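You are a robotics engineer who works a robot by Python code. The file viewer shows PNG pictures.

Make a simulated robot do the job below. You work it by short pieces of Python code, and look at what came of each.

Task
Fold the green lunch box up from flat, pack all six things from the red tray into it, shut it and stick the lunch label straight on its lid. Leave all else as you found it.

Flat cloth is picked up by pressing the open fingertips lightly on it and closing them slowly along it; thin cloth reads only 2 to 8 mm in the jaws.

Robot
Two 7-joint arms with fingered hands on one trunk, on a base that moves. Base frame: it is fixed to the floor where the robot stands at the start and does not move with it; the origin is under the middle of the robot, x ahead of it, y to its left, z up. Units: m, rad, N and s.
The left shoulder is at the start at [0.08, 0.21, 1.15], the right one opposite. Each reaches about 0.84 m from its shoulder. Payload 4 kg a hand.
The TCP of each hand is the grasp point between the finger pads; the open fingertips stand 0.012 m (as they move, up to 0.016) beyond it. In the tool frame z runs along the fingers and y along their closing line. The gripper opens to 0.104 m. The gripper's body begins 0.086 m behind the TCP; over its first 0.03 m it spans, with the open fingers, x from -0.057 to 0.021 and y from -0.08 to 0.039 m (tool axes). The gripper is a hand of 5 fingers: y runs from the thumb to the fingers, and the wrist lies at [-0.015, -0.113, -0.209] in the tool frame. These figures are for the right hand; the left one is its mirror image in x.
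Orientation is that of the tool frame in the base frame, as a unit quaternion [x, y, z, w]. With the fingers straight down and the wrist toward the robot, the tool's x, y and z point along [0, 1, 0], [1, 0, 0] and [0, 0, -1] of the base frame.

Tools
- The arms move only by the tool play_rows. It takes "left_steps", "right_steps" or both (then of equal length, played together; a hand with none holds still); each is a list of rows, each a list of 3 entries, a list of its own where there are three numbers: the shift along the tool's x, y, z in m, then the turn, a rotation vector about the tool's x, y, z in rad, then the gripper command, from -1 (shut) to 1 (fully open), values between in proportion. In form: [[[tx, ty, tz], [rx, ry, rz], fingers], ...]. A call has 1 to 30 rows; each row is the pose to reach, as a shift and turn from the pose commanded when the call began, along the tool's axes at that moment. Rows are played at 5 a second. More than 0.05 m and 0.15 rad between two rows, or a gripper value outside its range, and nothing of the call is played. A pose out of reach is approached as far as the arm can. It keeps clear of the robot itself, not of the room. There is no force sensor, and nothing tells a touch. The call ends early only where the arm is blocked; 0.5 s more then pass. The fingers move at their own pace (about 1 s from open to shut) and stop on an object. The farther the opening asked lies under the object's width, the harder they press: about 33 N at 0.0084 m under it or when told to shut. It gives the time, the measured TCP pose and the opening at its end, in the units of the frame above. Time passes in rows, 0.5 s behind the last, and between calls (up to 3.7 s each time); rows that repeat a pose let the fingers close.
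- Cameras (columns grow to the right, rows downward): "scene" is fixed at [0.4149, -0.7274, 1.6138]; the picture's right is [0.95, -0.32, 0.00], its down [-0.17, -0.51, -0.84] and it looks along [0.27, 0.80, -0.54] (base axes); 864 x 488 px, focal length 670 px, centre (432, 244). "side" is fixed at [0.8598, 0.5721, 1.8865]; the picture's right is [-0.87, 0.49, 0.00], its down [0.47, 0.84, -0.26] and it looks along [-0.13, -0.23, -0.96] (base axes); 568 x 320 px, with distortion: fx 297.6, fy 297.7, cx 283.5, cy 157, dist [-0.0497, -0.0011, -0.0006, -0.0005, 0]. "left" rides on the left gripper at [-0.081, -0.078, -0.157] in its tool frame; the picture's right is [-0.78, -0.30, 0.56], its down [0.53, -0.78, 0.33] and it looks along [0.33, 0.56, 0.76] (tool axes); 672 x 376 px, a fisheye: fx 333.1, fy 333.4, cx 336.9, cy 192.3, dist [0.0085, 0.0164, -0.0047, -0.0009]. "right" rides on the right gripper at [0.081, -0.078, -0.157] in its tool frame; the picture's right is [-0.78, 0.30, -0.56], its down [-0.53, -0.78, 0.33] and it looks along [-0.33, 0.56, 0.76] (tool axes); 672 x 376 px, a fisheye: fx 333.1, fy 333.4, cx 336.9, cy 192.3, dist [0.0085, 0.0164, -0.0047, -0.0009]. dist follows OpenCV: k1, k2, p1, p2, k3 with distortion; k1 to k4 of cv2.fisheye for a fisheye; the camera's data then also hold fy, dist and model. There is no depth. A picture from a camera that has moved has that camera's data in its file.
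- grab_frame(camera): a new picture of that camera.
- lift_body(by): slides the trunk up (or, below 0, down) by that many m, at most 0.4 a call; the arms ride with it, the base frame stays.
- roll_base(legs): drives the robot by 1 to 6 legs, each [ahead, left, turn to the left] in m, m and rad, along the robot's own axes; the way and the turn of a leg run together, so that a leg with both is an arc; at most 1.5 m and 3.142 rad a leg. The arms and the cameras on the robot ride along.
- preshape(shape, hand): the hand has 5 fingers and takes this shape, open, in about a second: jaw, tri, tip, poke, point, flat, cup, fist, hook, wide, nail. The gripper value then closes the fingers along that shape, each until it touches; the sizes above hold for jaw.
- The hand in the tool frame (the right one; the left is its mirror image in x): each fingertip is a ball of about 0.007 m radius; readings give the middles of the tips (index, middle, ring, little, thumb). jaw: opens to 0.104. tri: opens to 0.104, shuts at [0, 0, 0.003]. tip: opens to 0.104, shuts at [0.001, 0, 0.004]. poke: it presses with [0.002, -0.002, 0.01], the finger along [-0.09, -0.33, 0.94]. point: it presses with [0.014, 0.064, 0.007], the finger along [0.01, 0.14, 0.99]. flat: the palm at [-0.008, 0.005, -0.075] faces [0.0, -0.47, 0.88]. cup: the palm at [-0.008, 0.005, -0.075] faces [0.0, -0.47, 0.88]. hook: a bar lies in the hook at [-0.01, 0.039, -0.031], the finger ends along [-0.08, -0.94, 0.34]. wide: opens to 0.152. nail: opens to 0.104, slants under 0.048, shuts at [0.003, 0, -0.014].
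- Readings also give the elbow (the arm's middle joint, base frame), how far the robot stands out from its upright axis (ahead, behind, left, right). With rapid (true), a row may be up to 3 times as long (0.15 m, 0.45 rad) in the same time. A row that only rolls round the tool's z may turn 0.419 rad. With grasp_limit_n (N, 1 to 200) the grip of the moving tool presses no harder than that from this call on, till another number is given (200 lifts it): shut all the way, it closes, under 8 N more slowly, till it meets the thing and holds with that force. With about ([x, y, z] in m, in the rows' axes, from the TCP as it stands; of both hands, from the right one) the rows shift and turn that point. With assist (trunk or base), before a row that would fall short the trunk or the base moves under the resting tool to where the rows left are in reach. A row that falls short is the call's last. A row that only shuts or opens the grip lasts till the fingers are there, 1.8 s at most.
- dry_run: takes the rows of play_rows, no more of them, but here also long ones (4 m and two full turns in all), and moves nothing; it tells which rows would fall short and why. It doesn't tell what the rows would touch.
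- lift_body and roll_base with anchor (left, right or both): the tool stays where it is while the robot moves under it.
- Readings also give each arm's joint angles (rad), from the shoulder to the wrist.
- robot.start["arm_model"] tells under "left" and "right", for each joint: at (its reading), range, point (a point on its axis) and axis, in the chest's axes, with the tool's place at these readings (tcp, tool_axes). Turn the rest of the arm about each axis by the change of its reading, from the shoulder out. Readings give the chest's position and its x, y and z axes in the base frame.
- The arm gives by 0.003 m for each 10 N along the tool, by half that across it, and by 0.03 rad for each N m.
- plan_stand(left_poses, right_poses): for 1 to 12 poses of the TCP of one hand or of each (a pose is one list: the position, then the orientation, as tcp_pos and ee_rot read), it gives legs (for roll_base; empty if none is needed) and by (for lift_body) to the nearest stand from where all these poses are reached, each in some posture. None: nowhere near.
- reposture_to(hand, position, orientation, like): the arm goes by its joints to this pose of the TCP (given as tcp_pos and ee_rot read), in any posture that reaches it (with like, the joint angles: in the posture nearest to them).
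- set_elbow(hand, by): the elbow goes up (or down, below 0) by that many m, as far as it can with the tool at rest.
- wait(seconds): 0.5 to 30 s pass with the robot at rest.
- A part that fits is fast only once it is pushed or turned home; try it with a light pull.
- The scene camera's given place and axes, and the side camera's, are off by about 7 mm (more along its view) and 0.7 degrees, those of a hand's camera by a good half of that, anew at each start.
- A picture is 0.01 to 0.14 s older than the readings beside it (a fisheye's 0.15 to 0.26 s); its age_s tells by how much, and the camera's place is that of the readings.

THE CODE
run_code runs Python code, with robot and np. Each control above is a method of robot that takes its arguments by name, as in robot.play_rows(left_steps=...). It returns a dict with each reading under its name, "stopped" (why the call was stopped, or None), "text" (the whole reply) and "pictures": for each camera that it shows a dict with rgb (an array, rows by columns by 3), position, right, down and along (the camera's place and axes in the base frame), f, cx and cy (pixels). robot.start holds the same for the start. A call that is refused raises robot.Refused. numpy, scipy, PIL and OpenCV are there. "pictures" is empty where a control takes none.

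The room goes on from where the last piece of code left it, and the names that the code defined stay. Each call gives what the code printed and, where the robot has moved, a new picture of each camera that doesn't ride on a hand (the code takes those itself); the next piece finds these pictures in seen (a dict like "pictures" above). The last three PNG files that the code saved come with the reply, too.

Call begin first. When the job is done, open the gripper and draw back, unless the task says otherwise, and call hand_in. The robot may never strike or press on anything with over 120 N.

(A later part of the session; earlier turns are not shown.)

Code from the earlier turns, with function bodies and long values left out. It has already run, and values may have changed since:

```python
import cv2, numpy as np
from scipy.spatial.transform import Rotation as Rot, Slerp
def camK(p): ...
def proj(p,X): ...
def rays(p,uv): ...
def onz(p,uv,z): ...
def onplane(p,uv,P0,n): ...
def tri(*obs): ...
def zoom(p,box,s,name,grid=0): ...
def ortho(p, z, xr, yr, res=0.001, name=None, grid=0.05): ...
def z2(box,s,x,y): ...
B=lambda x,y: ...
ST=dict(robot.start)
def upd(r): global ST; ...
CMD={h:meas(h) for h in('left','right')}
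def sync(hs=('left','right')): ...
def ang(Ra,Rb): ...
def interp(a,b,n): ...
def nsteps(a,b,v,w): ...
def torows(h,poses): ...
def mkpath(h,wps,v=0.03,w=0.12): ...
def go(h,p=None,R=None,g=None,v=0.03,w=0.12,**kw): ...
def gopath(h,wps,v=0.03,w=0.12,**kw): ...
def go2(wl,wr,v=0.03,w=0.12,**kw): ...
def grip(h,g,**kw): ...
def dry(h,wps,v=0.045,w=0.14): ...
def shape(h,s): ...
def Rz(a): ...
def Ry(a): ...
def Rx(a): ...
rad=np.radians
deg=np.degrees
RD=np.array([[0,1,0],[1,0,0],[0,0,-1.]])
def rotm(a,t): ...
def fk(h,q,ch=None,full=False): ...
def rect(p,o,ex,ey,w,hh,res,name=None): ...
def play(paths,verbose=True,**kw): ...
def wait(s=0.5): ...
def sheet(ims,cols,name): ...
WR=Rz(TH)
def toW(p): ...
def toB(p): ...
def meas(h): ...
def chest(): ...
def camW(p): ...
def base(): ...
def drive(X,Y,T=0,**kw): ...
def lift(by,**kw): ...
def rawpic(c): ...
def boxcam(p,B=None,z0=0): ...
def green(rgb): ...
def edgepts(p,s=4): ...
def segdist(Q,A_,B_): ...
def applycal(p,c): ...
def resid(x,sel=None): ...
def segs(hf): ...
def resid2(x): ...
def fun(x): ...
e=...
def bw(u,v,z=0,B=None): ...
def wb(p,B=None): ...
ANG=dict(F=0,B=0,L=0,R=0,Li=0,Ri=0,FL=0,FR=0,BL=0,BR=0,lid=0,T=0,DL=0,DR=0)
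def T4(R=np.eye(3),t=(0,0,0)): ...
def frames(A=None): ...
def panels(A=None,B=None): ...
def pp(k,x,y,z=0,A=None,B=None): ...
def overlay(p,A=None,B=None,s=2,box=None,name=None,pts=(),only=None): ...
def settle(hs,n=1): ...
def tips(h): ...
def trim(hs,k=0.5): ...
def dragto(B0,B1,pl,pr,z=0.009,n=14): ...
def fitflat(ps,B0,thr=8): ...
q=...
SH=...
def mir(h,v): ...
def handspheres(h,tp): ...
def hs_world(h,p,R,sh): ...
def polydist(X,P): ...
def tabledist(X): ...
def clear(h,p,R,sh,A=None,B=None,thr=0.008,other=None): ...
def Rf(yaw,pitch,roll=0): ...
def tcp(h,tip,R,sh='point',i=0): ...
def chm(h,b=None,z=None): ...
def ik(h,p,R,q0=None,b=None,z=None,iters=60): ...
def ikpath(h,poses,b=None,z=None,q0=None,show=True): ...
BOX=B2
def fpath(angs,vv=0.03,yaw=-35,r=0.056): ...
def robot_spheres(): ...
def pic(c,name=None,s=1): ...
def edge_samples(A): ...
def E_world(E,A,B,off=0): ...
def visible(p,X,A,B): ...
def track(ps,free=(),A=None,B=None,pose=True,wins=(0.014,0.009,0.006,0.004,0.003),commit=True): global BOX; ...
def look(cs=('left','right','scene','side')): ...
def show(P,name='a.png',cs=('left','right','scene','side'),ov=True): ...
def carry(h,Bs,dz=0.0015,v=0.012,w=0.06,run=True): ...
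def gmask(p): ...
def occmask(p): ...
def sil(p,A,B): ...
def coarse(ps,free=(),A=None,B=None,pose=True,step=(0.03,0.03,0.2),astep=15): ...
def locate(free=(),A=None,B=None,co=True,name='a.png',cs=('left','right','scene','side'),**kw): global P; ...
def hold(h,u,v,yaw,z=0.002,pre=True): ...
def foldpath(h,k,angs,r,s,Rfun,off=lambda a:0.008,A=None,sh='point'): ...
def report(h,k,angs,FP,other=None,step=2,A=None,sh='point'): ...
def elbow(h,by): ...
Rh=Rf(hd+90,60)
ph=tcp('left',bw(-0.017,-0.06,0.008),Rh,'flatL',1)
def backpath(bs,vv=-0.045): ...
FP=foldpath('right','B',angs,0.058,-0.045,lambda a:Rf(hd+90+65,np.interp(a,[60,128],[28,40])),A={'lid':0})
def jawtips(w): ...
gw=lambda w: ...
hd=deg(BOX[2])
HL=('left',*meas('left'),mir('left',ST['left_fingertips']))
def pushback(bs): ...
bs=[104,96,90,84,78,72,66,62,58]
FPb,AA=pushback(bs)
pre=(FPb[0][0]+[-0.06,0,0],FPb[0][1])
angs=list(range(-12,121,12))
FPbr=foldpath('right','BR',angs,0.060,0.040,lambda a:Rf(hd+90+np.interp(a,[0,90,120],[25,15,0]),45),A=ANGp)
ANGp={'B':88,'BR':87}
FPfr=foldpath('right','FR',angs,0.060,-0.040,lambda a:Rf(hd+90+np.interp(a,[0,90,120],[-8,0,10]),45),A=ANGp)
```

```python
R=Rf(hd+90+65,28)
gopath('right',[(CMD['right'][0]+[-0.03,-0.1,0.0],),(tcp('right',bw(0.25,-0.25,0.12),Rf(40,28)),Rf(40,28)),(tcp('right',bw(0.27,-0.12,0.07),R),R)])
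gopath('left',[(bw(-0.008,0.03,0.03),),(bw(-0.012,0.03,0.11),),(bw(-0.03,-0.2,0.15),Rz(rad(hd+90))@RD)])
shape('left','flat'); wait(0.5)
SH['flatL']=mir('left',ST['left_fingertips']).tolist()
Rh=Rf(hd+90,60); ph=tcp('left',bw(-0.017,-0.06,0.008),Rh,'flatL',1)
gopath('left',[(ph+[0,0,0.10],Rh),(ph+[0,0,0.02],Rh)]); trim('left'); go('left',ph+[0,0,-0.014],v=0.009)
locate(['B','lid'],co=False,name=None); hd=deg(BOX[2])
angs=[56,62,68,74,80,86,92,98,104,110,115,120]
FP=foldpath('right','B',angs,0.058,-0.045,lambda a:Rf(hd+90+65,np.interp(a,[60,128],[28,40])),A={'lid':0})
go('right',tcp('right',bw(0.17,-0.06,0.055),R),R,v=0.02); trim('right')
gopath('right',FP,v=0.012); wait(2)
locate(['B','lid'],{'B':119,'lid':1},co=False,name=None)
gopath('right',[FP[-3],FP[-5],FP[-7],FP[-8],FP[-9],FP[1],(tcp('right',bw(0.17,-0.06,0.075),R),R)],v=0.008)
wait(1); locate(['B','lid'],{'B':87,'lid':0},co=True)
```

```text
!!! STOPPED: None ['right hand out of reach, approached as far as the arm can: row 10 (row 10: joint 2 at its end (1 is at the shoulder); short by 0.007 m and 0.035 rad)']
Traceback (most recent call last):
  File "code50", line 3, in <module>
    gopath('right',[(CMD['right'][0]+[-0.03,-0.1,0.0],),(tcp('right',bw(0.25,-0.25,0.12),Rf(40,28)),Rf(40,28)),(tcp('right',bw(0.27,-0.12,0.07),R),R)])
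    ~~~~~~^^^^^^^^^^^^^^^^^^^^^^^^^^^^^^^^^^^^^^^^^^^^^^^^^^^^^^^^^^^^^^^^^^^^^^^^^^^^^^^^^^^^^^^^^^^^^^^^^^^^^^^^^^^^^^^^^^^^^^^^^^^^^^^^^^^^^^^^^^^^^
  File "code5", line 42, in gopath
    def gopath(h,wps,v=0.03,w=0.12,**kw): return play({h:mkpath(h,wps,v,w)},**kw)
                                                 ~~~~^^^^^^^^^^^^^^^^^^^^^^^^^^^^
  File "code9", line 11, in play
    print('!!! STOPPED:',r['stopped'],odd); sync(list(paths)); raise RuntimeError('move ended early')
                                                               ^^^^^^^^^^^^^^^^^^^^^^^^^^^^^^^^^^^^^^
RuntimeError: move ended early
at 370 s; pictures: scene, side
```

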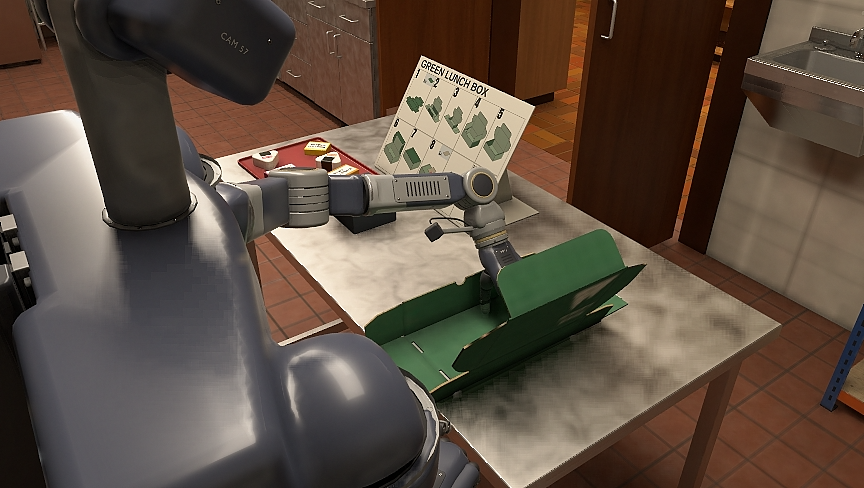

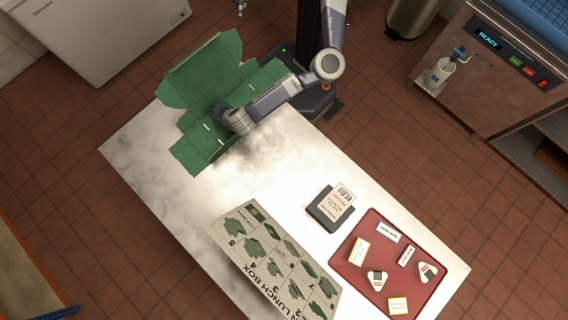

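```python
print(meas('right')[0],ST['right_joint angles'],toW(ST['right_elbow']),ST['chest position'])
R=Rf(hd+90+65,28)
wps=[(tcp('right',bw(0.36,-0.2,0.12),Rf(35,30)),Rf(35,30)),(tcp('right',bw(0.33,-0.12,0.08),R),R),(tcp('right',bw(0.27,-0.10,0.07),R),R)]
dry('right',wps);
```

```text
[-0.1222  0.0131  0.9468] [-1.093, -1.14, 0.037, 2.494, 1.976, 0.506, -1.796] [-0.44   -0.3647  1.1116] [0.3163, -0.2375, 1.2207]
right hand would fall short: row 1, 2, 3, 4, 5, 6, 7, 8, 9, 10 (row 1: joint 2 at its end (1 is at the shoulder); short by 0.031 m and 0.017 rad; another posture of the arm reaches the last pose; with assist the robot looks for a place from which the rows are in reach)
right fingertips at the last pose, as now bent (base frame): [[0.764, -0.194, 0.922], [0.773, -0.285, 0.93], [0.787, -0.293, 0.934], [0.798, -0.298, 0.936], [0.754, -0.234, 0.926]]
at 370 s; pictures: scene, side
```

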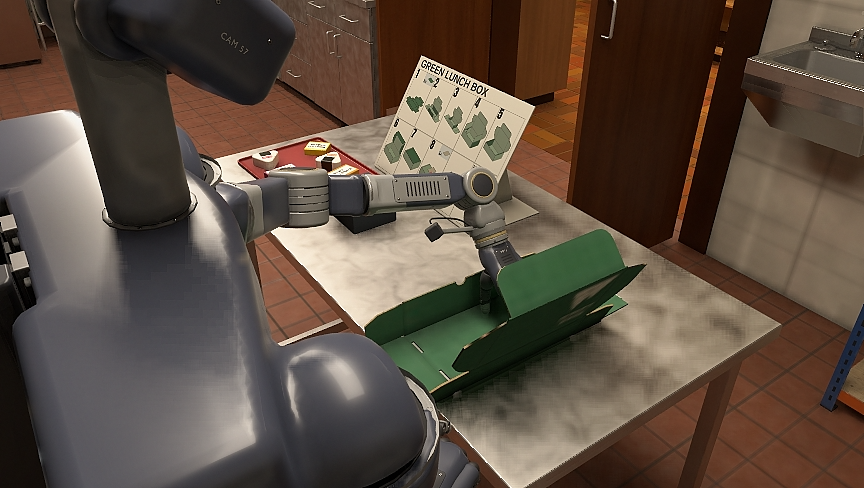

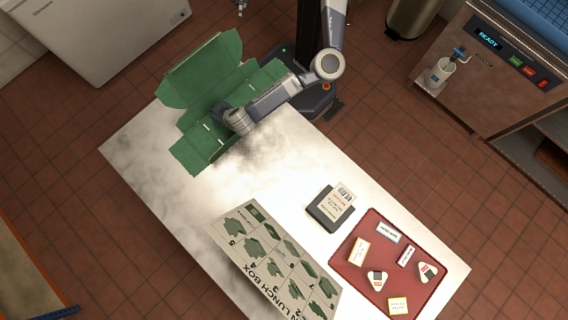

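```python
for p_,R_ in [((-0.05,-0.15,0.95),Rf(0,35)),((-0.06,-0.2,0.93),Rf(-10,40)),((-0.1,-0.2,0.9),Rf(0,45))]:
    dry('right',[(p_,R_)])
def reposture(h,p,R,like):
    r=upd(robot.reposture_to(hand=h,position=toB(p).tolist(),orientation=Rot.from_matrix(WR@R).as_quat().tolist(),like=like)); wait(0.5); sync([h]); print(h,meas(h)[0],ST[h+'_joint angles'],r['stopped'])
print(ik('right',np.array((-0.03,-0.25,1.03)),Rf(30,40),[0.8,0.7,-1.2,1.7,1.5,-0.8,-0.8]))
```

```text
every row is in reach
right fingertips at the last pose, as now bent (base frame): [[0.748, -0.346, 0.979], [0.671, -0.393, 0.997], [0.671, -0.408, 1.002], [0.671, -0.421, 1.005], [0.708, -0.354, 0.987]]
right hand would fall short: row 2, 3, 4 (row 2: joint 2, 5 at its end (1 is at the shoulder); short by 0.038 m and 0.122 rad; another posture of the arm reaches the last pose; with assist the robot looks for a place from which the rows are in reach)
right fingertips at the last pose, as now bent (base frame): [[0.758, -0.406, 0.954], [0.676, -0.438, 0.98], [0.674, -0.453, 0.985], [0.673, -0.466, 0.988], [0.719, -0.407, 0.966]]
right hand would fall short: row 1, 2, 3, 4, 5 (row 1: joint 2, 5 at its end (1 is at the shoulder); short by 0.023 m and 0.052 rad; another posture of the arm reaches the last pose; with assist the robot looks for a place from which the rows are in reach)
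right fingertips at the last pose, as now bent (base frame): [[0.717, -0.407, 0.919], [0.645, -0.452, 0.952], [0.645, -0.468, 0.957], [0.647, -0.48, 0.961], [0.68, -0.414, 0.934]]
(array([ 1.4917,  0.4244, -0.4556,  2.1108,  1.3596, -1.8616, -0.6962]), np.float64(3.3567763981715924e-16), array([0.3758, 1.5763, 2.11  , 0.4549, 1.5027, 0.1456, 2.3058]), array([[-0.2998, -0.1261,  1.2879],
       [-0.3004, -0.1254,  1.2179],
       [-0.2979, -0.1616,  1.1355],
       [-0.3025, -0.23  ,  0.9361],
       [-0.2677, -0.2598,  1.0228],
       [-0.1815, -0.3548,  1.1814],
       [-0.1295, -0.3248,  1.1454]]))
at 370 s; pictures: scene, side
```

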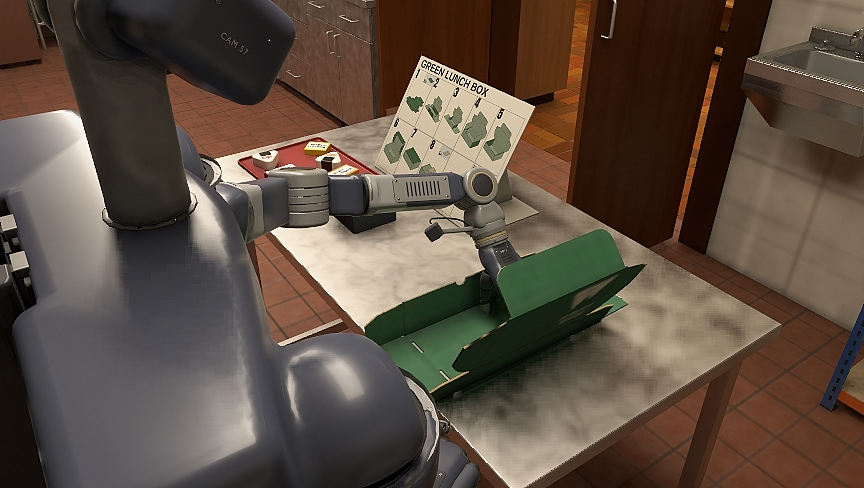

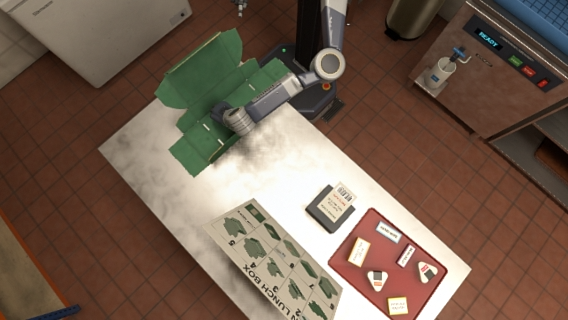

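```python
go('right',(-0.05,-0.15,0.95),Rf(0,35))
try: go('right',(0.04,-0.22,0.97),Rf(0,35))
except RuntimeError: pass
print(ST['right_joint angles'])
q,e,mg,pts=ik('right',np.array((0.12,-0.25,1.0)),Rf(25,40),[0.8,1.1,-1.4,1.7,1.2,-1.0,-0.3]); print(q,e,pts[3])
reposture('right',np.array((0.12,-0.25,1.0)),Rf(25,40),q.tolist())
```

```text
!!! STOPPED: None ["right hand out of reach, approached as far as the arm can: row 2 (row 2: the arm would meet the robot's body; short by 0.004 m and 0.017 rad)"]
Traceback (most recent call last):
  File "code53", line 2, in <module>
    go('right',(-0.05,-0.15,0.95),Rf(0,35))
    ~~^^^^^^^^^^^^^^^^^^^^^^^^^^^^^^^^^^^^^
  File "code5", line 41, in go
    def go(h,p=None,R=None,g=None,v=0.03,w=0.12,**kw): return play({h:mkpath(h,[(p,R,g)],v,w)},**kw)
                                                              ~~~~^^^^^^^^^^^^^^^^^^^^^^^^^^^^^^^^^^
  File "code9", line 11, in play
    print('!!! STOPPED:',r['stopped'],odd); sync(list(paths)); raise RuntimeError('move ended early')
                                                               ^^^^^^^^^^^^^^^^^^^^^^^^^^^^^^^^^^^^^^
RuntimeError: move ended early
at 371 s; pictures: scene, side
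```

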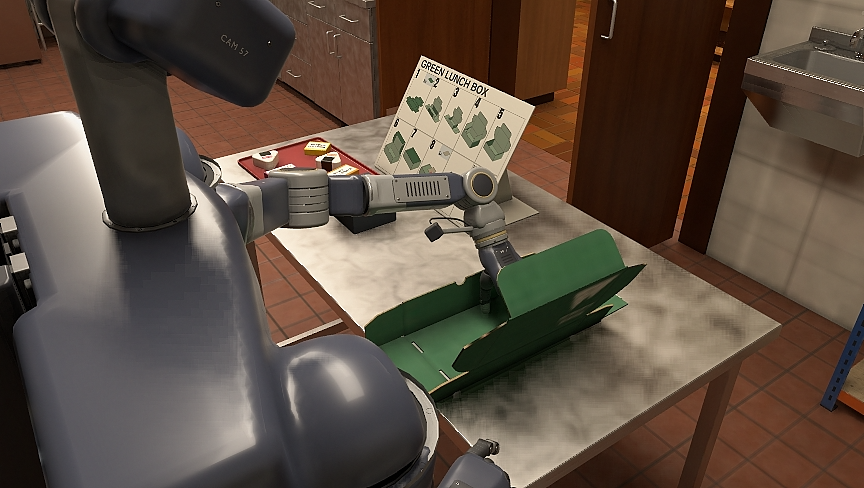

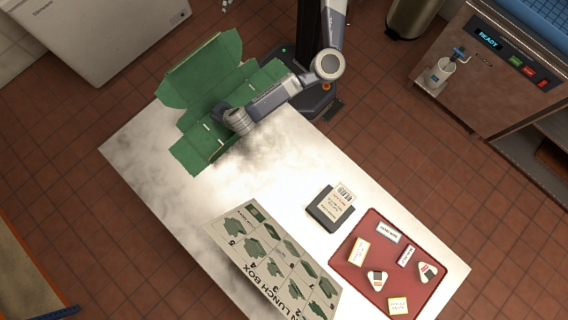

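```python
print(meas('right')[0],ST['right_joint angles'])
gopath('left',[(bw(-0.008,0.03,0.03),),(bw(-0.012,0.03,0.11),),(bw(-0.06,-0.08,0.17),Rz(rad(hd+70))@RD)])
drive(-0.62,0.12,0)
tp_=np.array((-0.17,-0.2,1.0))
q,e,mg,pts=ik('right',tp_,Rf(25,45),[0.8,1.1,-1.4,1.7,1.2,-1.0,-0.3]); print(q,e,pts[3])
reposture('right',tp_,Rf(25,45),q.tolist()); print(toW(ST['right_elbow']))
```

```text
[-0.0997 -0.0379  0.9488] [-0.55, -1.182, 0.122, 2.52, 2.81, 0.182, -2.665]
left at [0.0846 0.3379 1.0241] err mm [0.5 0.7 1.6] ang 0.002 open 0.0773 t 374.6
base [-0.629   0.1235  0.0065] None
[ 1.4598  0.707  -1.0301  1.9296  1.1497 -1.3396 -0.4093] 6.357107195481977e-16 [-0.5518 -0.284   0.9786]
right [-0.1699 -0.1996  1.0006] [1.531, 0.812, -1.154, 1.932, 1.222, -1.243, -0.363] None
[-0.5564 -0.299   0.9988]
at 383 s; pictures: scene, side
```

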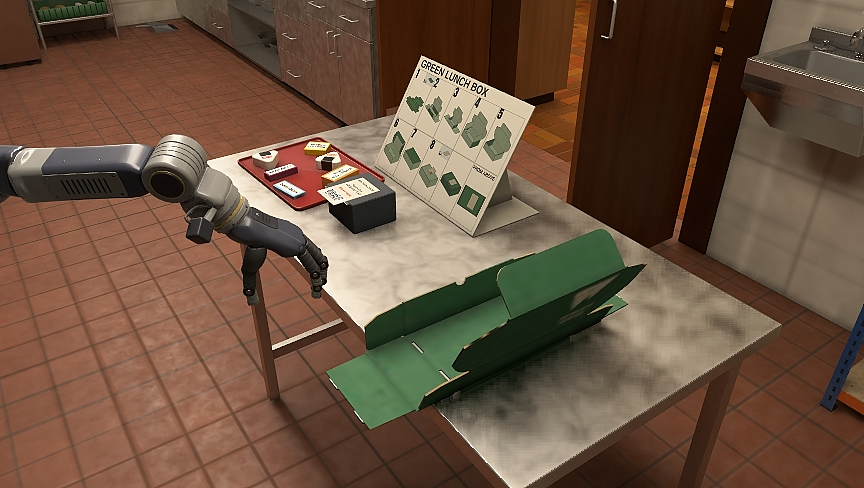

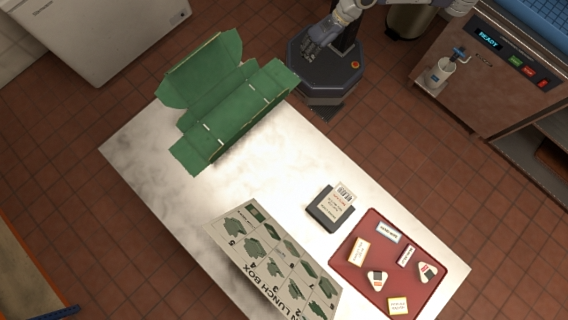

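```python
def wrist(h,p,R): return p+R@mir(h,[-0.015,-0.113,-0.209])
def shoulder(h,b,z): return np.array([b[0],b[1],z])+Rz(b[2])@np.array([0.08,0.215 if h=='left' else -0.205,0])
def reachrep(h,poses,b=None,z=None):
    b=base() if b is None else b; z=z or ST['chest position'][2]
    W=np.array([wrist(h,p,R) for p,R,*_ in poses]); d=np.linalg.norm(W-shoulder(h,b,z),axis=1); loc=(W-[b[0],b[1],0])@Rz(b[2])
    print(h,'shoulder-wrist %.2f..%.2f'%(d.min(),d.max()),'wrist ahead %.2f..%.2f left %.2f..%.2f z %.2f..%.2f'%(loc[:,0].min(),loc[:,0].max(),loc[:,1].min(),loc[:,1].max(),W[:,2].min(),W[:,2].max()))
elbow('right',0.08)
drive(-0.50,0.17,0)
go('left',bw(-0.03,-0.2,0.15),Rz(rad(hd+90))@RD)
shape('left','flat'); wait(0.5)
locate(['B','lid'],co=False,name=None); hd=deg(BOX[2])
SH['flatL']=mir('left',ST['left_fingertips']).tolist()
Rh=Rf(hd+90,60); ph=tcp('left',bw(-0.017,-0.06,0.008),Rh,'flatL',1)
angs=[56,62,68,74,80,86,92,98,104,110,115,120]
FP=foldpath('right','B',angs,0.058,-0.045,lambda a:Rf(hd+90+65,np.interp(a,[60,128],[28,40])),A={'lid':0})
reachrep('left',[(ph,Rh)]); reachrep('right',FP)
gopath('left',[(ph+[0,0,0.10],Rh),(ph+[0,0,0.02],Rh)]); trim('left'); go('left',ph+[0,0,-0.014],v=0.009)
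R=FP[0][1]
gopath('right',[(tcp('right',bw(0.33,-0.12,0.08),R),R),(tcp('right',bw(0.17,-0.06,0.055),R),R)]); trim('right')
locate(['B','lid'],co=False,name=None)
FP=foldpath('right','B',angs,0.058,-0.045,lambda a:Rf(hd+90+65,np.interp(a,[60,128],[28,40])),A={'lid':0})
gopath('right',FP,v=0.012); wait(2)
locate(['B','lid'],{'B':119,'lid':1},co=False,name=None)
gopath('right',[FP[-3],FP[-5],FP[-7],FP[-8],FP[-9],FP[1],(tcp('right',bw(0.17,-0.06,0.075),R),R)],v=0.008)
wait(1); locate(['B','lid'],{'B':87,'lid':0},co=True)
```

```text
right elbow [-0.5817 -0.35    1.0733] [1.634, 1.093, -1.422, 1.932, 1.386, -0.955, -0.279]
base [-0.4972  0.1689 -0.0085] None
left at [-0.0366  0.3057  1.0066] err mm [-0.6 -2.   4.1] ang 0.006 open 0.0774 t 388.6
left flat [[-0.0112, 0.0945, -0.0226], [0.0097, 0.1006, -0.0145], [0.0318, 0.0952, -0.0218], [0.054, 0.0728, -0.0308], [-0.047, 0.0537, -0.0473]] 0.0958
BOX [ 0.1641  0.2774 -1.5775] {'B': 66.6, 'lid': -2.3} res 0.29 [258, 145, 366, 405]
left shoulder-wrist 0.35..0.35 wrist ahead 0.38..0.38 left 0.14..0.14 z 1.04..1.04
right shoulder-wrist 0.50..0.52 wrist ahead 0.53..0.54 left -0.26..-0.18 z 0.97..1.03
left at [-0.0011  0.2872  0.8596] err mm [-0.7  1.7  3.3] ang 0.004 open 0.0958 t 392.4
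left at [-0.001   0.2823  0.8267] err mm [-0.6 -3.2  4.4] ang 0.029 open 0.0 t 394.8
right at [0.0919 0.0519 0.8713] err mm [-1.1 -2.3 -0.7] ang 0.005 open 0.0962 t 398.0
BOX [ 0.1653  0.2775 -1.5803] {'B': 67.5, 'lid': -3.0} res 0.3 [160, 164, 320, 403]
right at [0.1064 0.1597 0.8843] err mm [-1.  -1.7  2.8] ang 0.008 open 0.0 t 404.1
BOX [ 0.1655  0.2774 -1.5795] {'B': 117.9, 'lid': -2.3} res 0.29 [109, 102, 244, 335]
right at [0.0909 0.0533 0.8935] err mm [-3.2 -1.   1.5] ang 0.005 open 0.0956 t 410.8
coarse [ 0.164  0.276 -1.579 85.619  2.256]
BOX [ 0.1655  0.2776 -1.5791] {'B': 87.1, 'lid': -1.7} res 0.35 [162, 146, 283, 399]
at 412 s; pictures: scene, side, a.png
```

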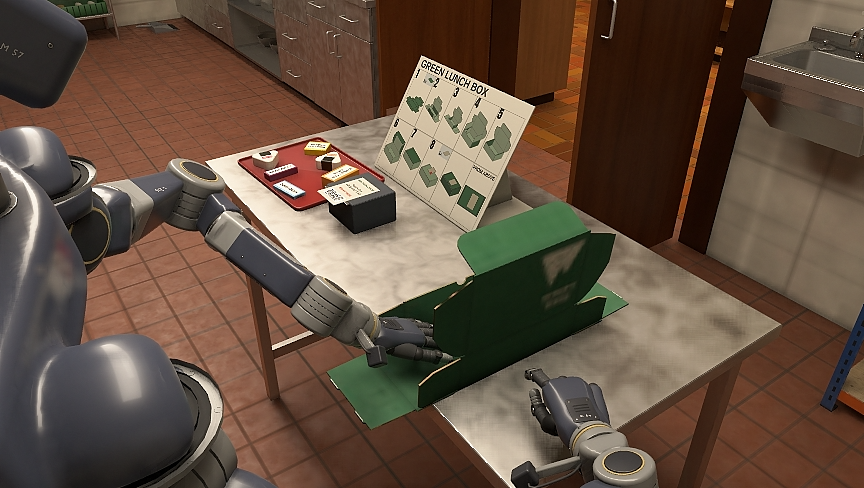

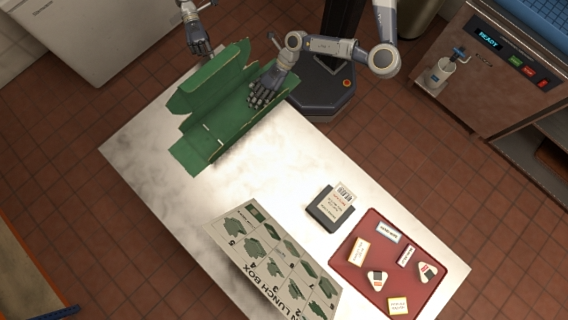

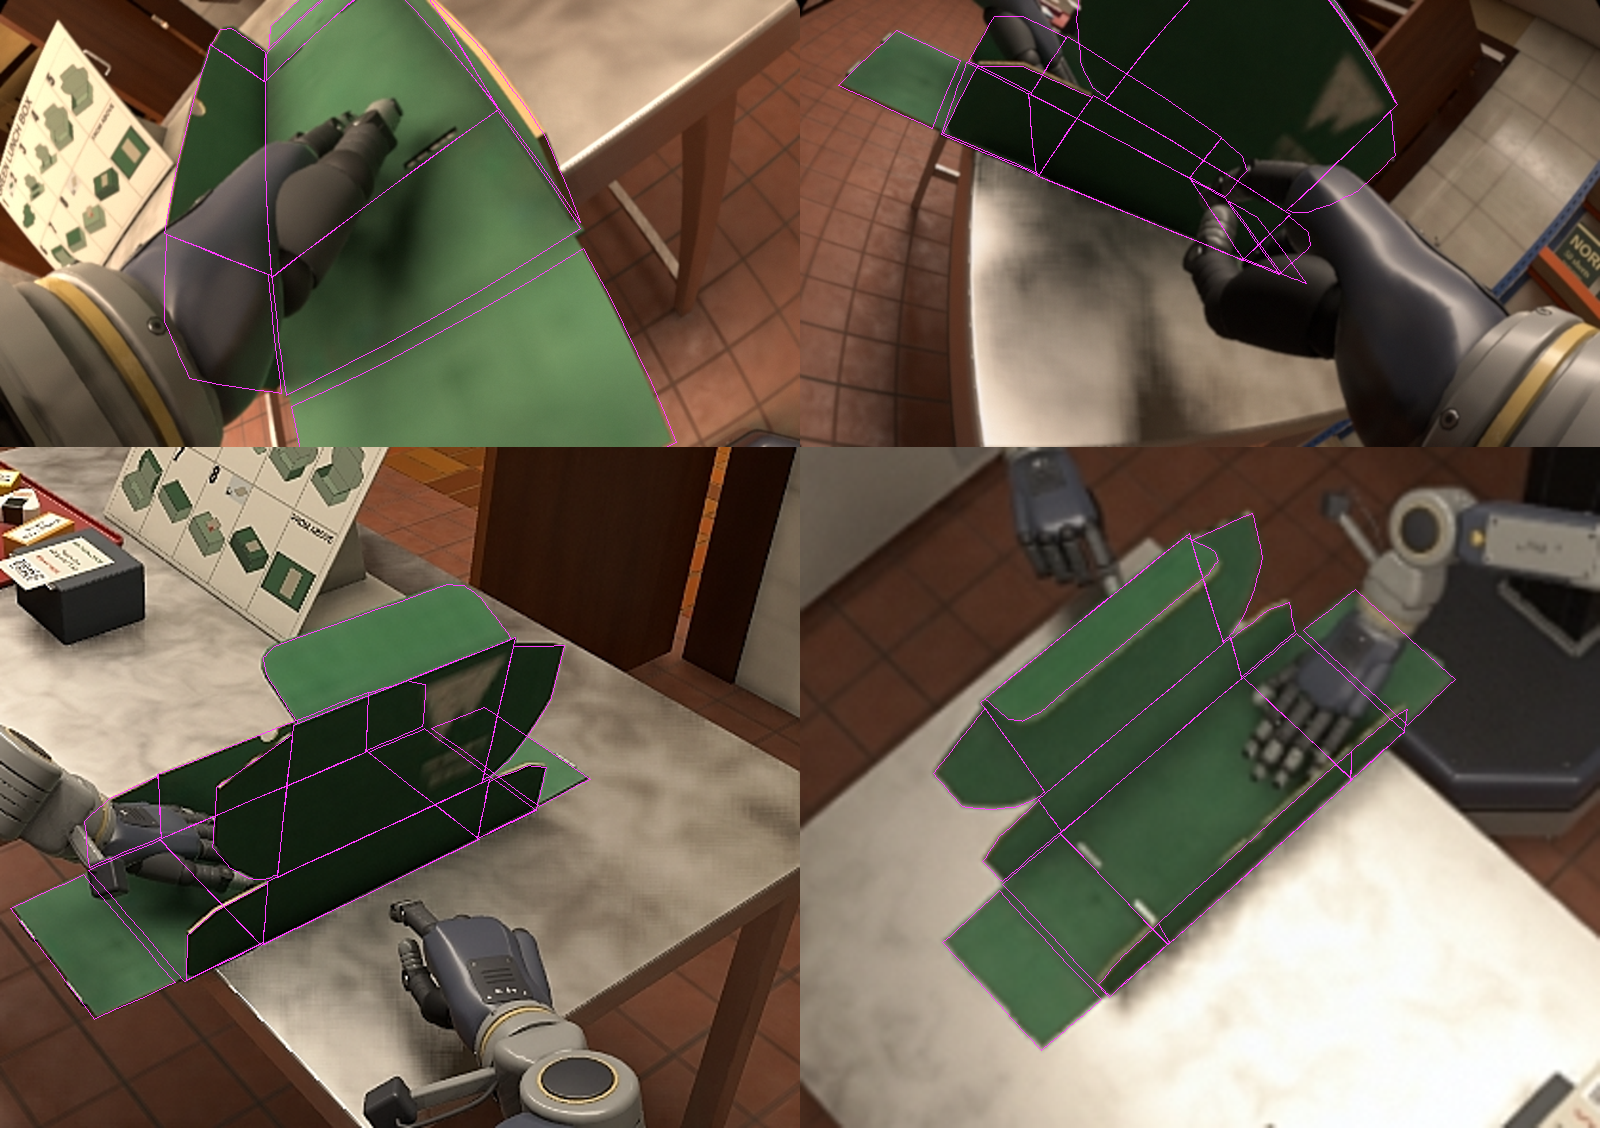

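```python
ANG['lid']=-1.5
Rg=Rz(rad(hd+12))@RD; HLp=('left',bw(-0.008,0.015,0.012),Rg,jawtips(0.075)); print(clear(*HLp,thr=0.012))
angs=list(range(-12,121,12))
FPbr=foldpath('right','BR',angs,0.060,0.044,lambda a:Rf(hd+90+np.interp(a,[0,60,120],[40,20,-5]),np.interp(a,[0,60,100],[45,42,36]))); report('right','BR',angs,FPbr,HLp,2)
FPfr=foldpath('right','FR',angs,0.060,-0.042,lambda a:Rf(hd+90+np.interp(a,[0,90,120],[-5,5,12]),48),A={'BR':87}); report('right','FR',angs,FPfr,HLp,2,A={'BR':87})
for b,z in(((-0.46,0.33,rad(-20)),1.26),((-0.48,0.36,rad(-25)),1.26),((-0.47,0.40,rad(-20)),1.28),((-0.44,0.38,rad(-10)),1.28)):
    print(b,z); reachrep('left',[HLp[1:3]],b,z); reachrep('right',FPbr,b,z); reachrep('right',FPfr,b,z)
```

```text
base:f1t -2 | F:thp 12 | table:f1t 0
-12 BR:f0t 0   || base:f1t -2 | table:f1t 0
12 BR:f0t 0   || base:f1t -2 | table:f1t 0
36 BR:f0t 0   || base:f1t -2 | table:f1t 0
60 BR:f0t 0   || base:f1t -2 | table:f1t 0
84 BR:f0t 0   || base:f1t -2 | table:f1t 0
108 BR:f0t 0   || base:f1t -2 | table:f1t 0
120 BR:f0t 0 | DR:palm 6   || base:f1t -2 | table:f1t 0
-12 FR:f0m -3   || base:f1t -2 | table:f1t 0
12 FR:f0m -3   || base:f1t -2 | table:f1t 0
36 FR:f0m -2   || base:f1t -2 | table:f1t 0
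60 FR:f0m -2   || base:f1t -2 | table:f1t 0
84 FR:f0m -1   || base:f1t -2 | table:f1t 0
108 FR:f0t 0   || base:f1t -2 | table:f1t 0
120 FR:f0t 0   || base:f1t -2 | table:f1t 0
(-0.46, 0.33, np.float64(-0.3490658503988659)) 1.26
left shoulder-wrist 0.53..0.53 wrist ahead 0.57..0.57 left 0.28..0.28 z 1.07..1.07
right shoulder-wrist 0.33..0.39 wrist ahead 0.28..0.38 left -0.20..0.02 z 1.01..1.04
right shoulder-wrist 0.36..0.40 wrist ahead 0.20..0.33 left 0.02..0.12 z 1.05..1.06
(-0.48, 0.36, np.float64(-0.4363323129985824)) 1.26
left shoulder-wrist 0.54..0.54 wrist ahead 0.57..0.57 left 0.31..0.31 z 1.07..1.07
right shoulder-wrist 0.37..0.41 wrist ahead 0.31..0.43 left -0.19..0.02 z 1.01..1.04
right shoulder-wrist 0.37..0.42 wrist ahead 0.22..0.36 left 0.03..0.12 z 1.05..1.06
(-0.47, 0.4, np.float64(-0.3490658503988659)) 1.28
left shoulder-wrist 0.56..0.56 wrist ahead 0.60..0.60 left 0.22..0.22 z 1.07..1.07
right shoulder-wrist 0.36..0.41 wrist ahead 0.32..0.42 left -0.27..-0.05 z 1.01..1.04
right shoulder-wrist 0.35..0.40 wrist ahead 0.23..0.37 left -0.05..0.06 z 1.05..1.06
(-0.44, 0.38, np.float64(-0.17453292519943295)) 1.28
left shoulder-wrist 0.57..0.57 wrist ahead 0.60..0.60 left 0.13..0.13 z 1.07..1.07
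right shoulder-wrist 0.31..0.36 wrist ahead 0.26..0.33 left -0.32..-0.09 z 1.01..1.04
right shoulder-wrist 0.31..0.35 wrist ahead 0.20..0.32 left -0.09..0.03 z 1.05..1.06
at 412 s; pictures: none, as the robot has not moved
```

```python
def curtips(h): return mir(h,ST[h+'_fingertips'])
def ridecheck(bs,thr=0.04):
    b0=base(); seq=[b0]+[np.array(b) for b in bs]; bad=[]
    for a,b in zip(seq[:-1],seq[1:]):
        for t in np.linspace(0,1,8):
            c=a+(b-a)*t; Rr=Rz(c[2]-b0[2])
            for h in CMD:
                p,R=meas(h); s=clear(h,Rr@(p-[b0[0],b0[1],0])+[c[0],c[1],0],Rr@R,curtips(h),thr=thr)
                if s: bad.append((h,c.round(2).tolist(),s))
    print('ride:',bad[:6] if bad else 'clear'); return not bad
def drive2(X,Y,T,first='move'):
    b=base(); mid=[X,Y,b[2]] if first=='move' else [b[0],b[1],T]
    assert ridecheck([mid,[X,Y,T]])
    if first=='move': d=Rz(b[2]).T@np.array([X-b[0],Y-b[1],0]); legs=[[d[0],d[1],0],[0,0,T-b[2]]]
    else: d=Rz(T).T@np.array([X-b[0],Y-b[1],0]); legs=[[0,0,T-b[2]],[d[0],d[1],0]]
    legs=[[float(v) for v in l] for l in legs if np.abs(l).max()>0.004]
    r=upd(robot.roll_base(legs=legs)); wait(0.5); sync(); print('base',base(),r['stopped'])
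p0,R0_=CMD['left']
gopath('left',[(p0+[0,0,0.03],),(p0+[-0.03,0.01,0.09],),((-0.06,0.40,1.02),Rz(rad(-15))@RD)],v=0.025)
gopath('right',[(CMD['right'][0]+[-0.01,-0.05,0.02],),((-0.05,-0.14,0.98),Rf(35,45))])
shape('left','jaw')
drive2(-0.48,0.36,rad(-25)); lift(1.26-ST['chest position'][2])
gopath('left',[(bw(-0.09,0.0,0.14),Rg,gw(0.075)),(bw(-0.012,0.015,0.10),),(bw(-0.008,0.015,0.03),)])
trim('left'); go('left',bw(-0.008,0.015,0.002),v=0.009); print(np.array([wb(t) for t in tips('left')]).round(3).tolist())
pre=(FPbr[0][0]+[-0.03,-0.04,0.02],FPbr[0][1])
dry('right',[pre]+FPbr)
print(ST['left_joint angles'],ST['right_joint angles'])
```

```text
left at [-0.0581  0.398   1.0194] err mm [ 1.9 -2.  -0.6] ang 0.007 open 0.0 t 415.8
right at [-0.0538 -0.1402  0.9802] err mm [-3.8 -0.2  0.2] ang 0.003 open 0.0956 t 418.0
left jaw [[-0.0065, 0.0596, 0.0018], [0.0107, 0.0597, 0.0036], [0.0277, 0.0644, -0.0009], [0.0452, 0.0604, -0.0224], [-0.006, -0.0534, 0.0034]] 0.0982
ride: clear
base [-0.4838  0.3546 -0.4315] None
chest [0.1468, -0.0077, 1.2582] None
left at [0.1814 0.2855 0.8839] err mm [0.8 0.  1.4] ang 0.002 open 0.0756 t 427.3
left at [0.1804 0.2836 0.8633] err mm [-0.2 -1.9  8.8] ang 0.007 open 0.0747 t 429.4
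[[0.038, 0.018, 0.007], [0.034, 0.035, 0.008], [0.033, 0.051, 0.011], [0.03, 0.067, 0.026], [-0.052, 0.005, 0.008]]
every row is in reach
right fingertips at the last pose, as now bent (base frame): [[0.7, 0.045, 0.9], [0.618, 0.006, 0.92], [0.617, -0.009, 0.925], [0.616, -0.022, 0.928], [0.659, 0.041, 0.91]]
[0.632, 1.18, -1.567, 0.784, 1.854, -0.871, -1.021] [1.689, 1.098, -1.499, 1.883, 1.623, -0.949, -0.602]
at 429 s; pictures: scene, side
```

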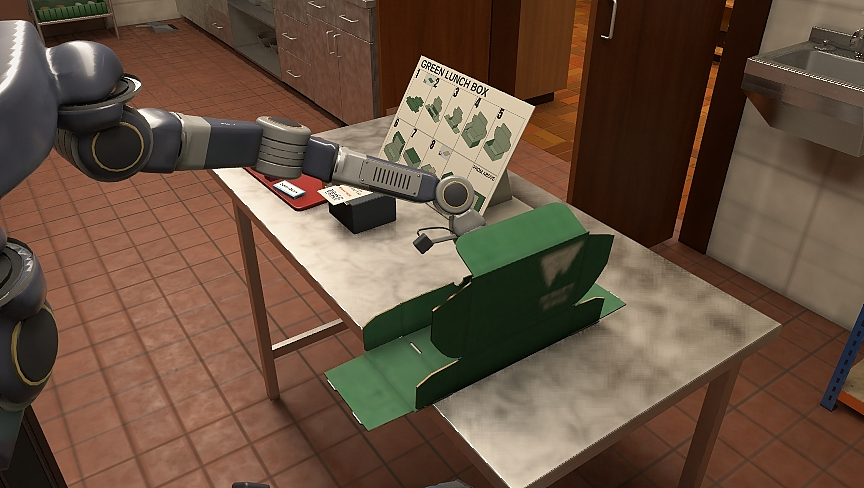

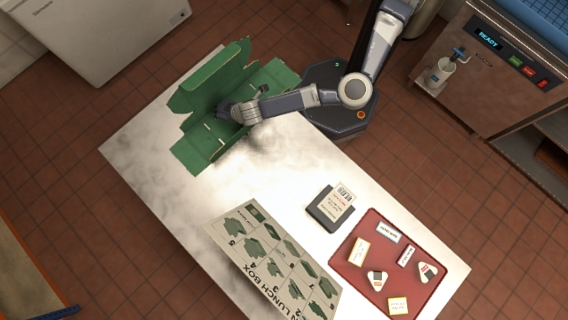

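```python
locate(['B','F','lid'],co=False,name=None); hd=deg(BOX[2])
angs=list(range(-12,109,12))+[116]
FPbr=foldpath('right','BR',angs,0.060,0.044,lambda a:Rf(hd+90+np.interp(a,[0,60,120],[40,20,-5]),np.interp(a,[0,60,100],[45,42,36])))
pre=(FPbr[0][0]+[-0.03,-0.04,0.02],FPbr[0][1])
gopath('right',[pre]); trim('right'); gopath('right',FPbr[:6],v=0.012)
locate(['BR','B'],{'BR':48},co=False,name=None)
gopath('right',FPbr[6:],v=0.012); wait(1)
locate(['BR','B'],{'BR':114},co=False)
gopath('right',FPbr[-2:5:-1]+[(FPbr[6][0]+[-0.05,0.02,0.015],FPbr[6][1])],v=0.012)
locate(['BR','B'],{'BR':84},co=False,name='b.png')
```

```text
BOX [ 0.1604  0.2789 -1.5745] {'B': 85.3, 'F': 89.4, 'lid': -0.0} res 0.29 [124, 193, 328, 332]
right at [-0.0882  0.0865  0.8965] err mm [-3.5  0.4  0.4] ang 0.008 open 0.0956 t 432.2
right at [-0.0542  0.1976  0.8796] err mm [ 0.8 -0.4  1.1] ang 0.004 open 0.0 t 437.4
BOX [ 0.1604  0.28   -1.5747] {'BR': 48.0, 'B': 88.4} res 0.43 [116, 277, 278, 324]
right at [0.0039 0.2431 0.8744] err mm [2.3 0.7 1.2] ang 0.004 open 0.0001 t 440.6
BOX [ 0.1603  0.2783 -1.5731] {'BR': 118.0, 'B': 85.0} res 0.42 [115, 244, 277, 314]
right at [-0.0967  0.2317  0.8929] err mm [ 1.3  1.4 -0.7] ang 0.005 open 0.0962 t 445.6
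BOX [ 0.1603  0.2787 -1.5729] {'BR': 85.0, 'B': 83.6} res 0.34 [131, 261, 292, 327]
at 446 s; pictures: scene, side, a.png, b.png
```

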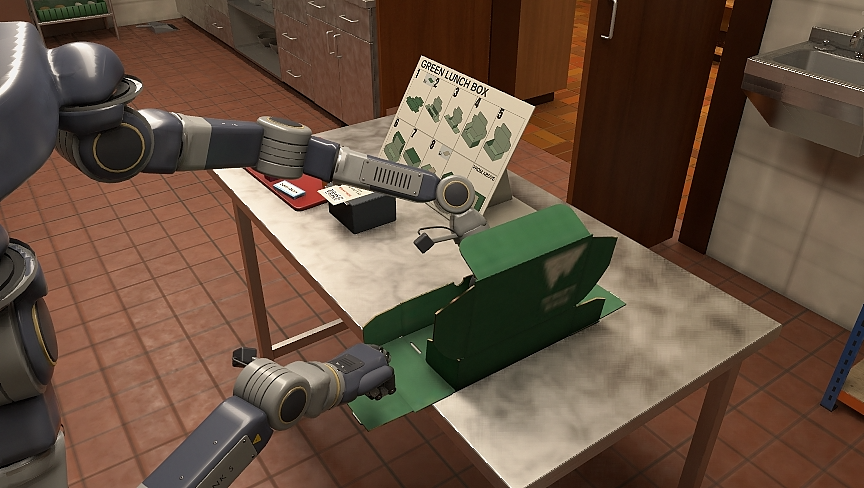

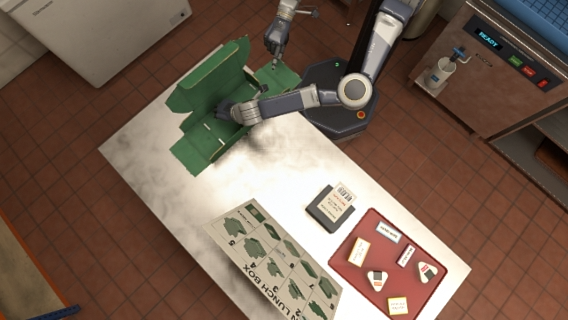

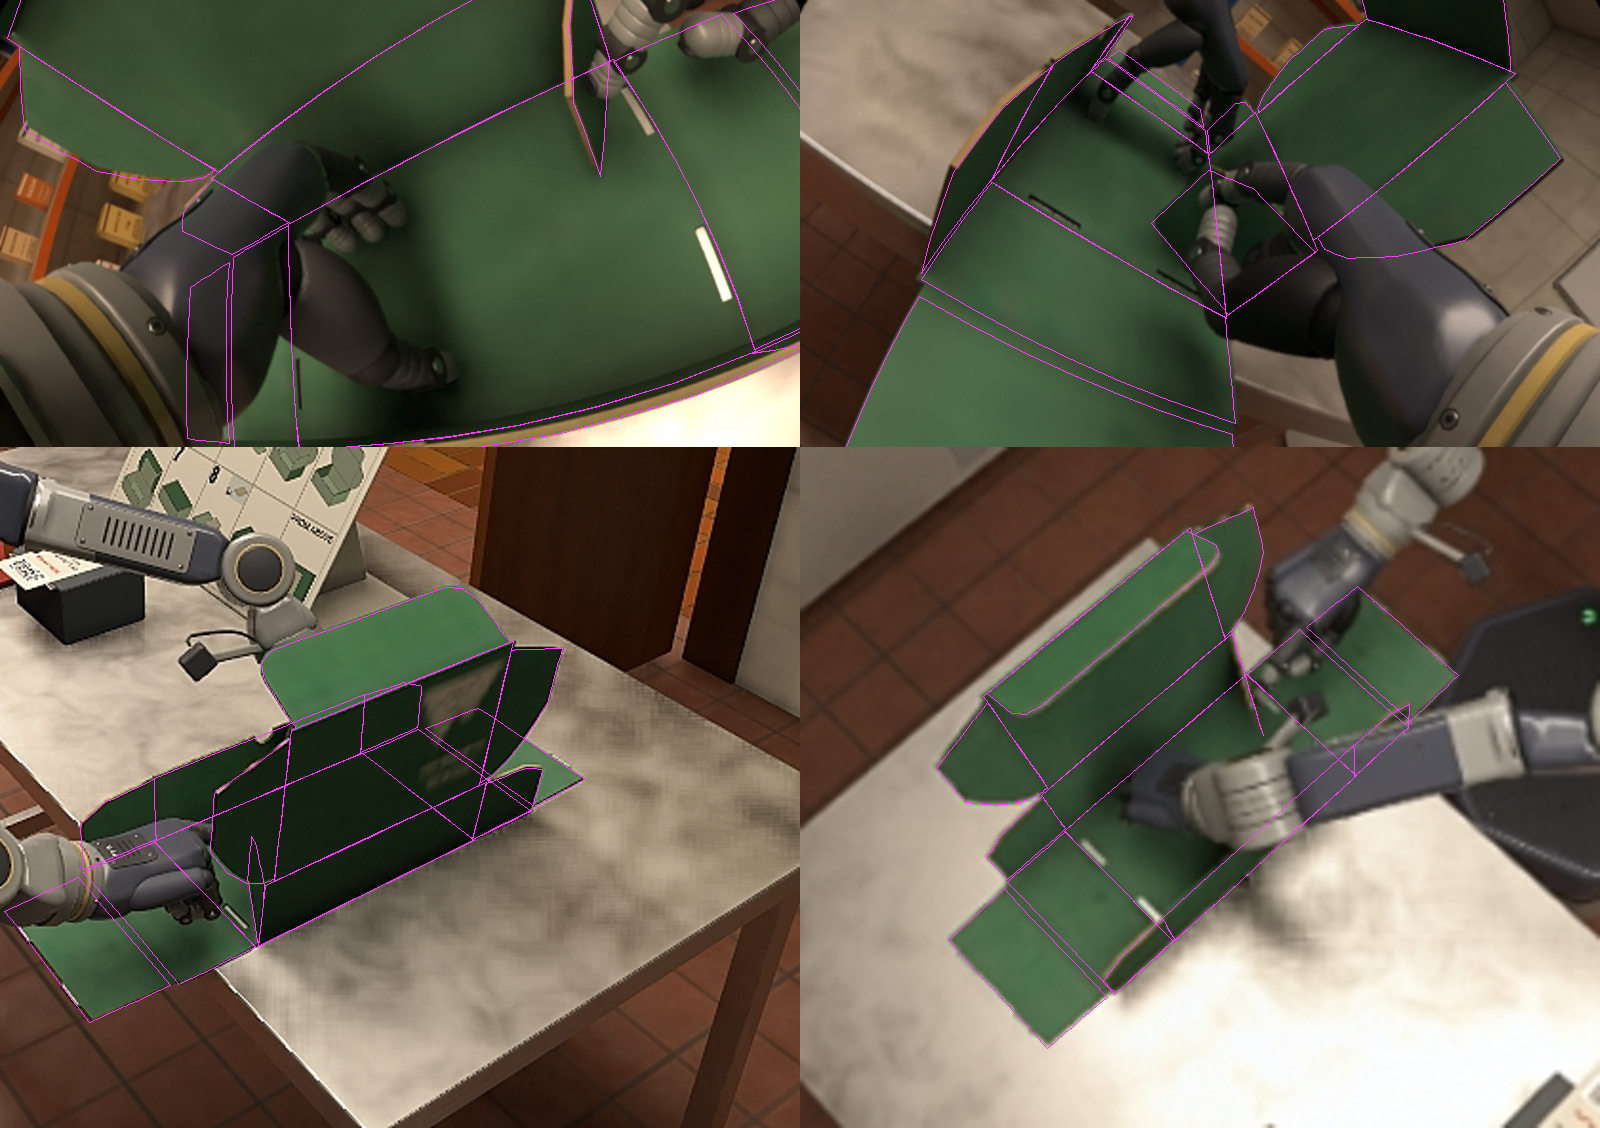

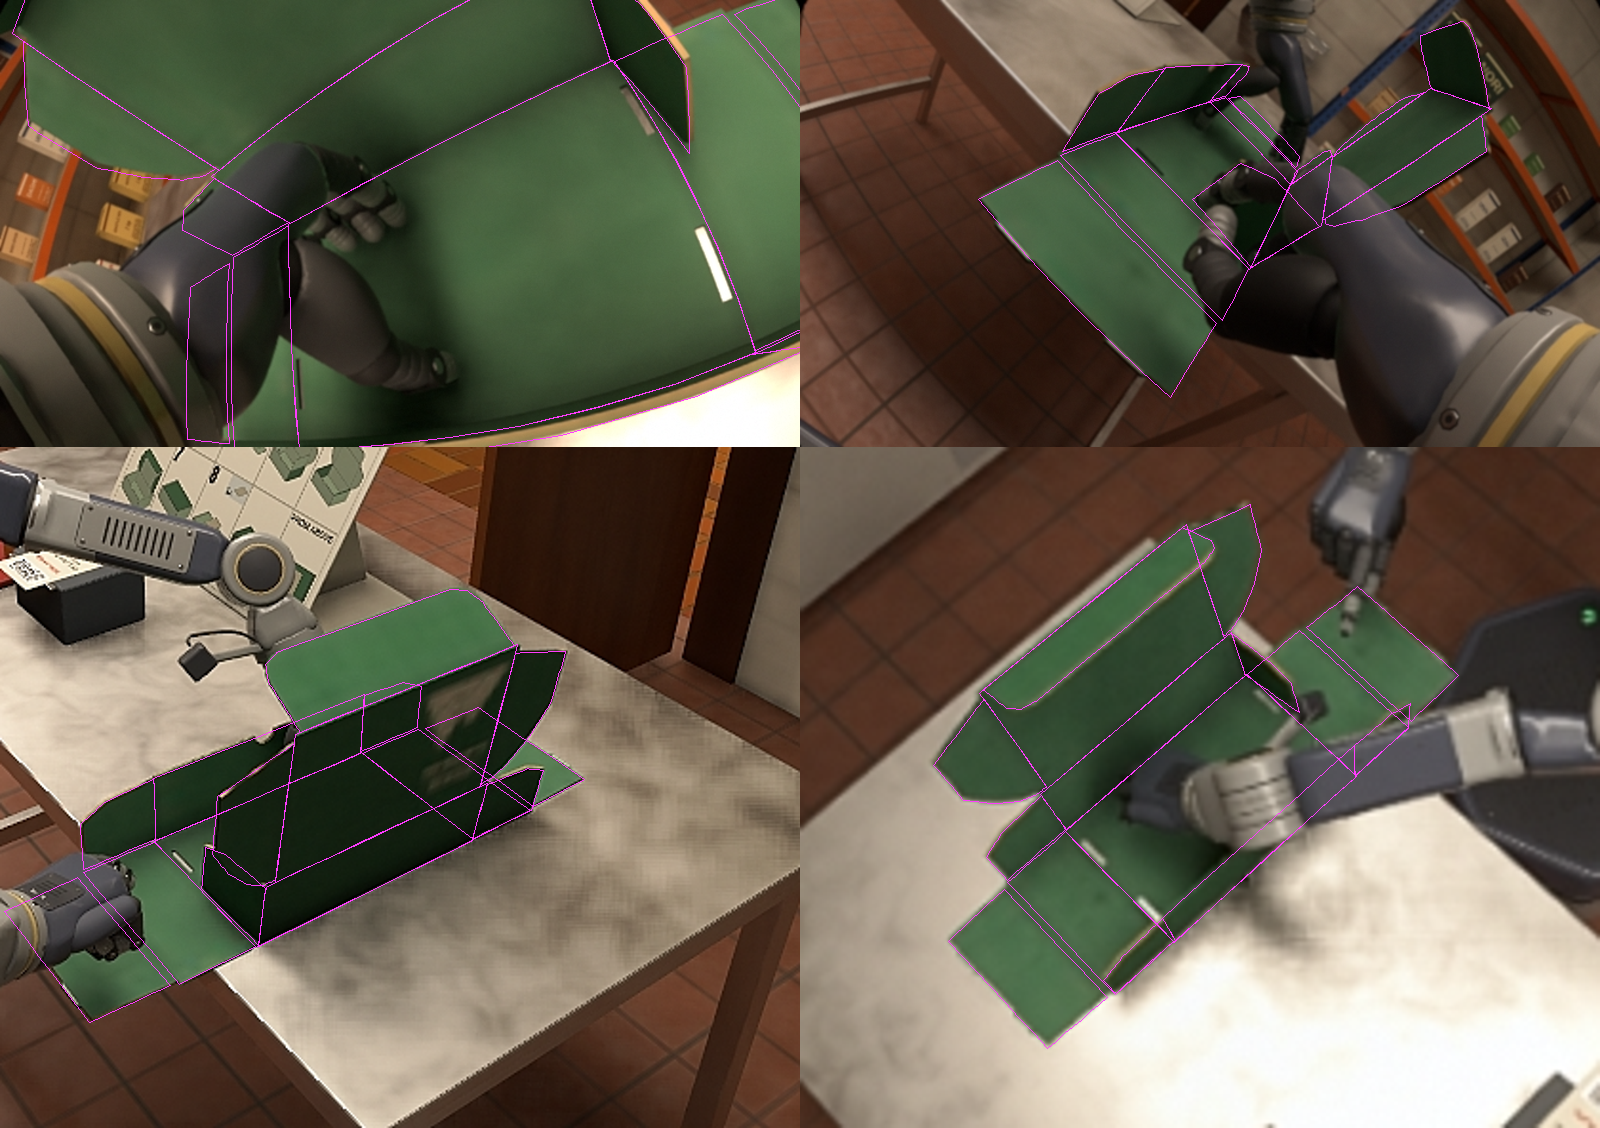

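```python
angs=list(range(-15,109,12))+[116]
FPfr=foldpath('right','FR',angs,0.060,-0.040,lambda a:Rf(hd+90+np.interp(a,[0,90,120],[-8,5,12]),48))
pre=(FPfr[0][0]+[-0.04,0.0,0.02],FPfr[0][1]); via=(tcp('right',bw(-0.05,-0.26,0.08),pre[1]),pre[1])
HL=('left',*meas('left'),curtips('left'))
for f in (via,pre,FPfr[0]): print(clear('right',*f,'point',other=HL,thr=0.015))
dry('right',[via,pre]+FPfr)
gopath('right',[via,pre]); trim('right'); gopath('right',FPfr,v=0.012); wait(1)
locate(['FR','F'],{'FR':115},co=False,name=None)
gopath('right',FPfr[-2:5:-1]+[(FPfr[6][0]+[-0.05,-0.03,0.02],FPfr[6][1])],v=0.012)
locate(['FR','F','BR','B'],{'FR':84},co=False); print(ST['right_joint angles'])
```

```text
FR:f0m 13
every row is in reach
right fingertips at the last pose, as now bent (base frame): [[0.678, 0.091, 0.894], [0.617, 0.033, 0.932], [0.621, 0.018, 0.938], [0.624, 0.007, 0.941], [0.643, 0.077, 0.912]]
right at [-0.118   0.3779  0.8996] err mm [0.4 0.2 2.7] ang 0.001 open 0.0962 t 448.2
right at [0.0014 0.2764 0.8765] err mm [-0.2 -0.2 -1.3] ang 0.003 open 0.0962 t 455.0
BOX [ 0.1605  0.2787 -1.574 ] {'FR': 116.2, 'F': 89.6} res 0.29 [135, 236, 266, 318]
right at [-0.1112  0.2705  0.8951] err mm [-0.6  1.1 -2.6] ang 0.007 open 0.0962 t 460.3
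BOX [ 0.1605  0.2787 -1.5729] {'FR': 82.9, 'F': 87.4, 'BR': 84.7, 'B': 83.4} res 0.33 [134, 263, 305, 327]
[0.661, -0.206, -1.452, 1.89, -0.482, -1.002, 0.335]
at 461 s; pictures: scene, side, a.png
```

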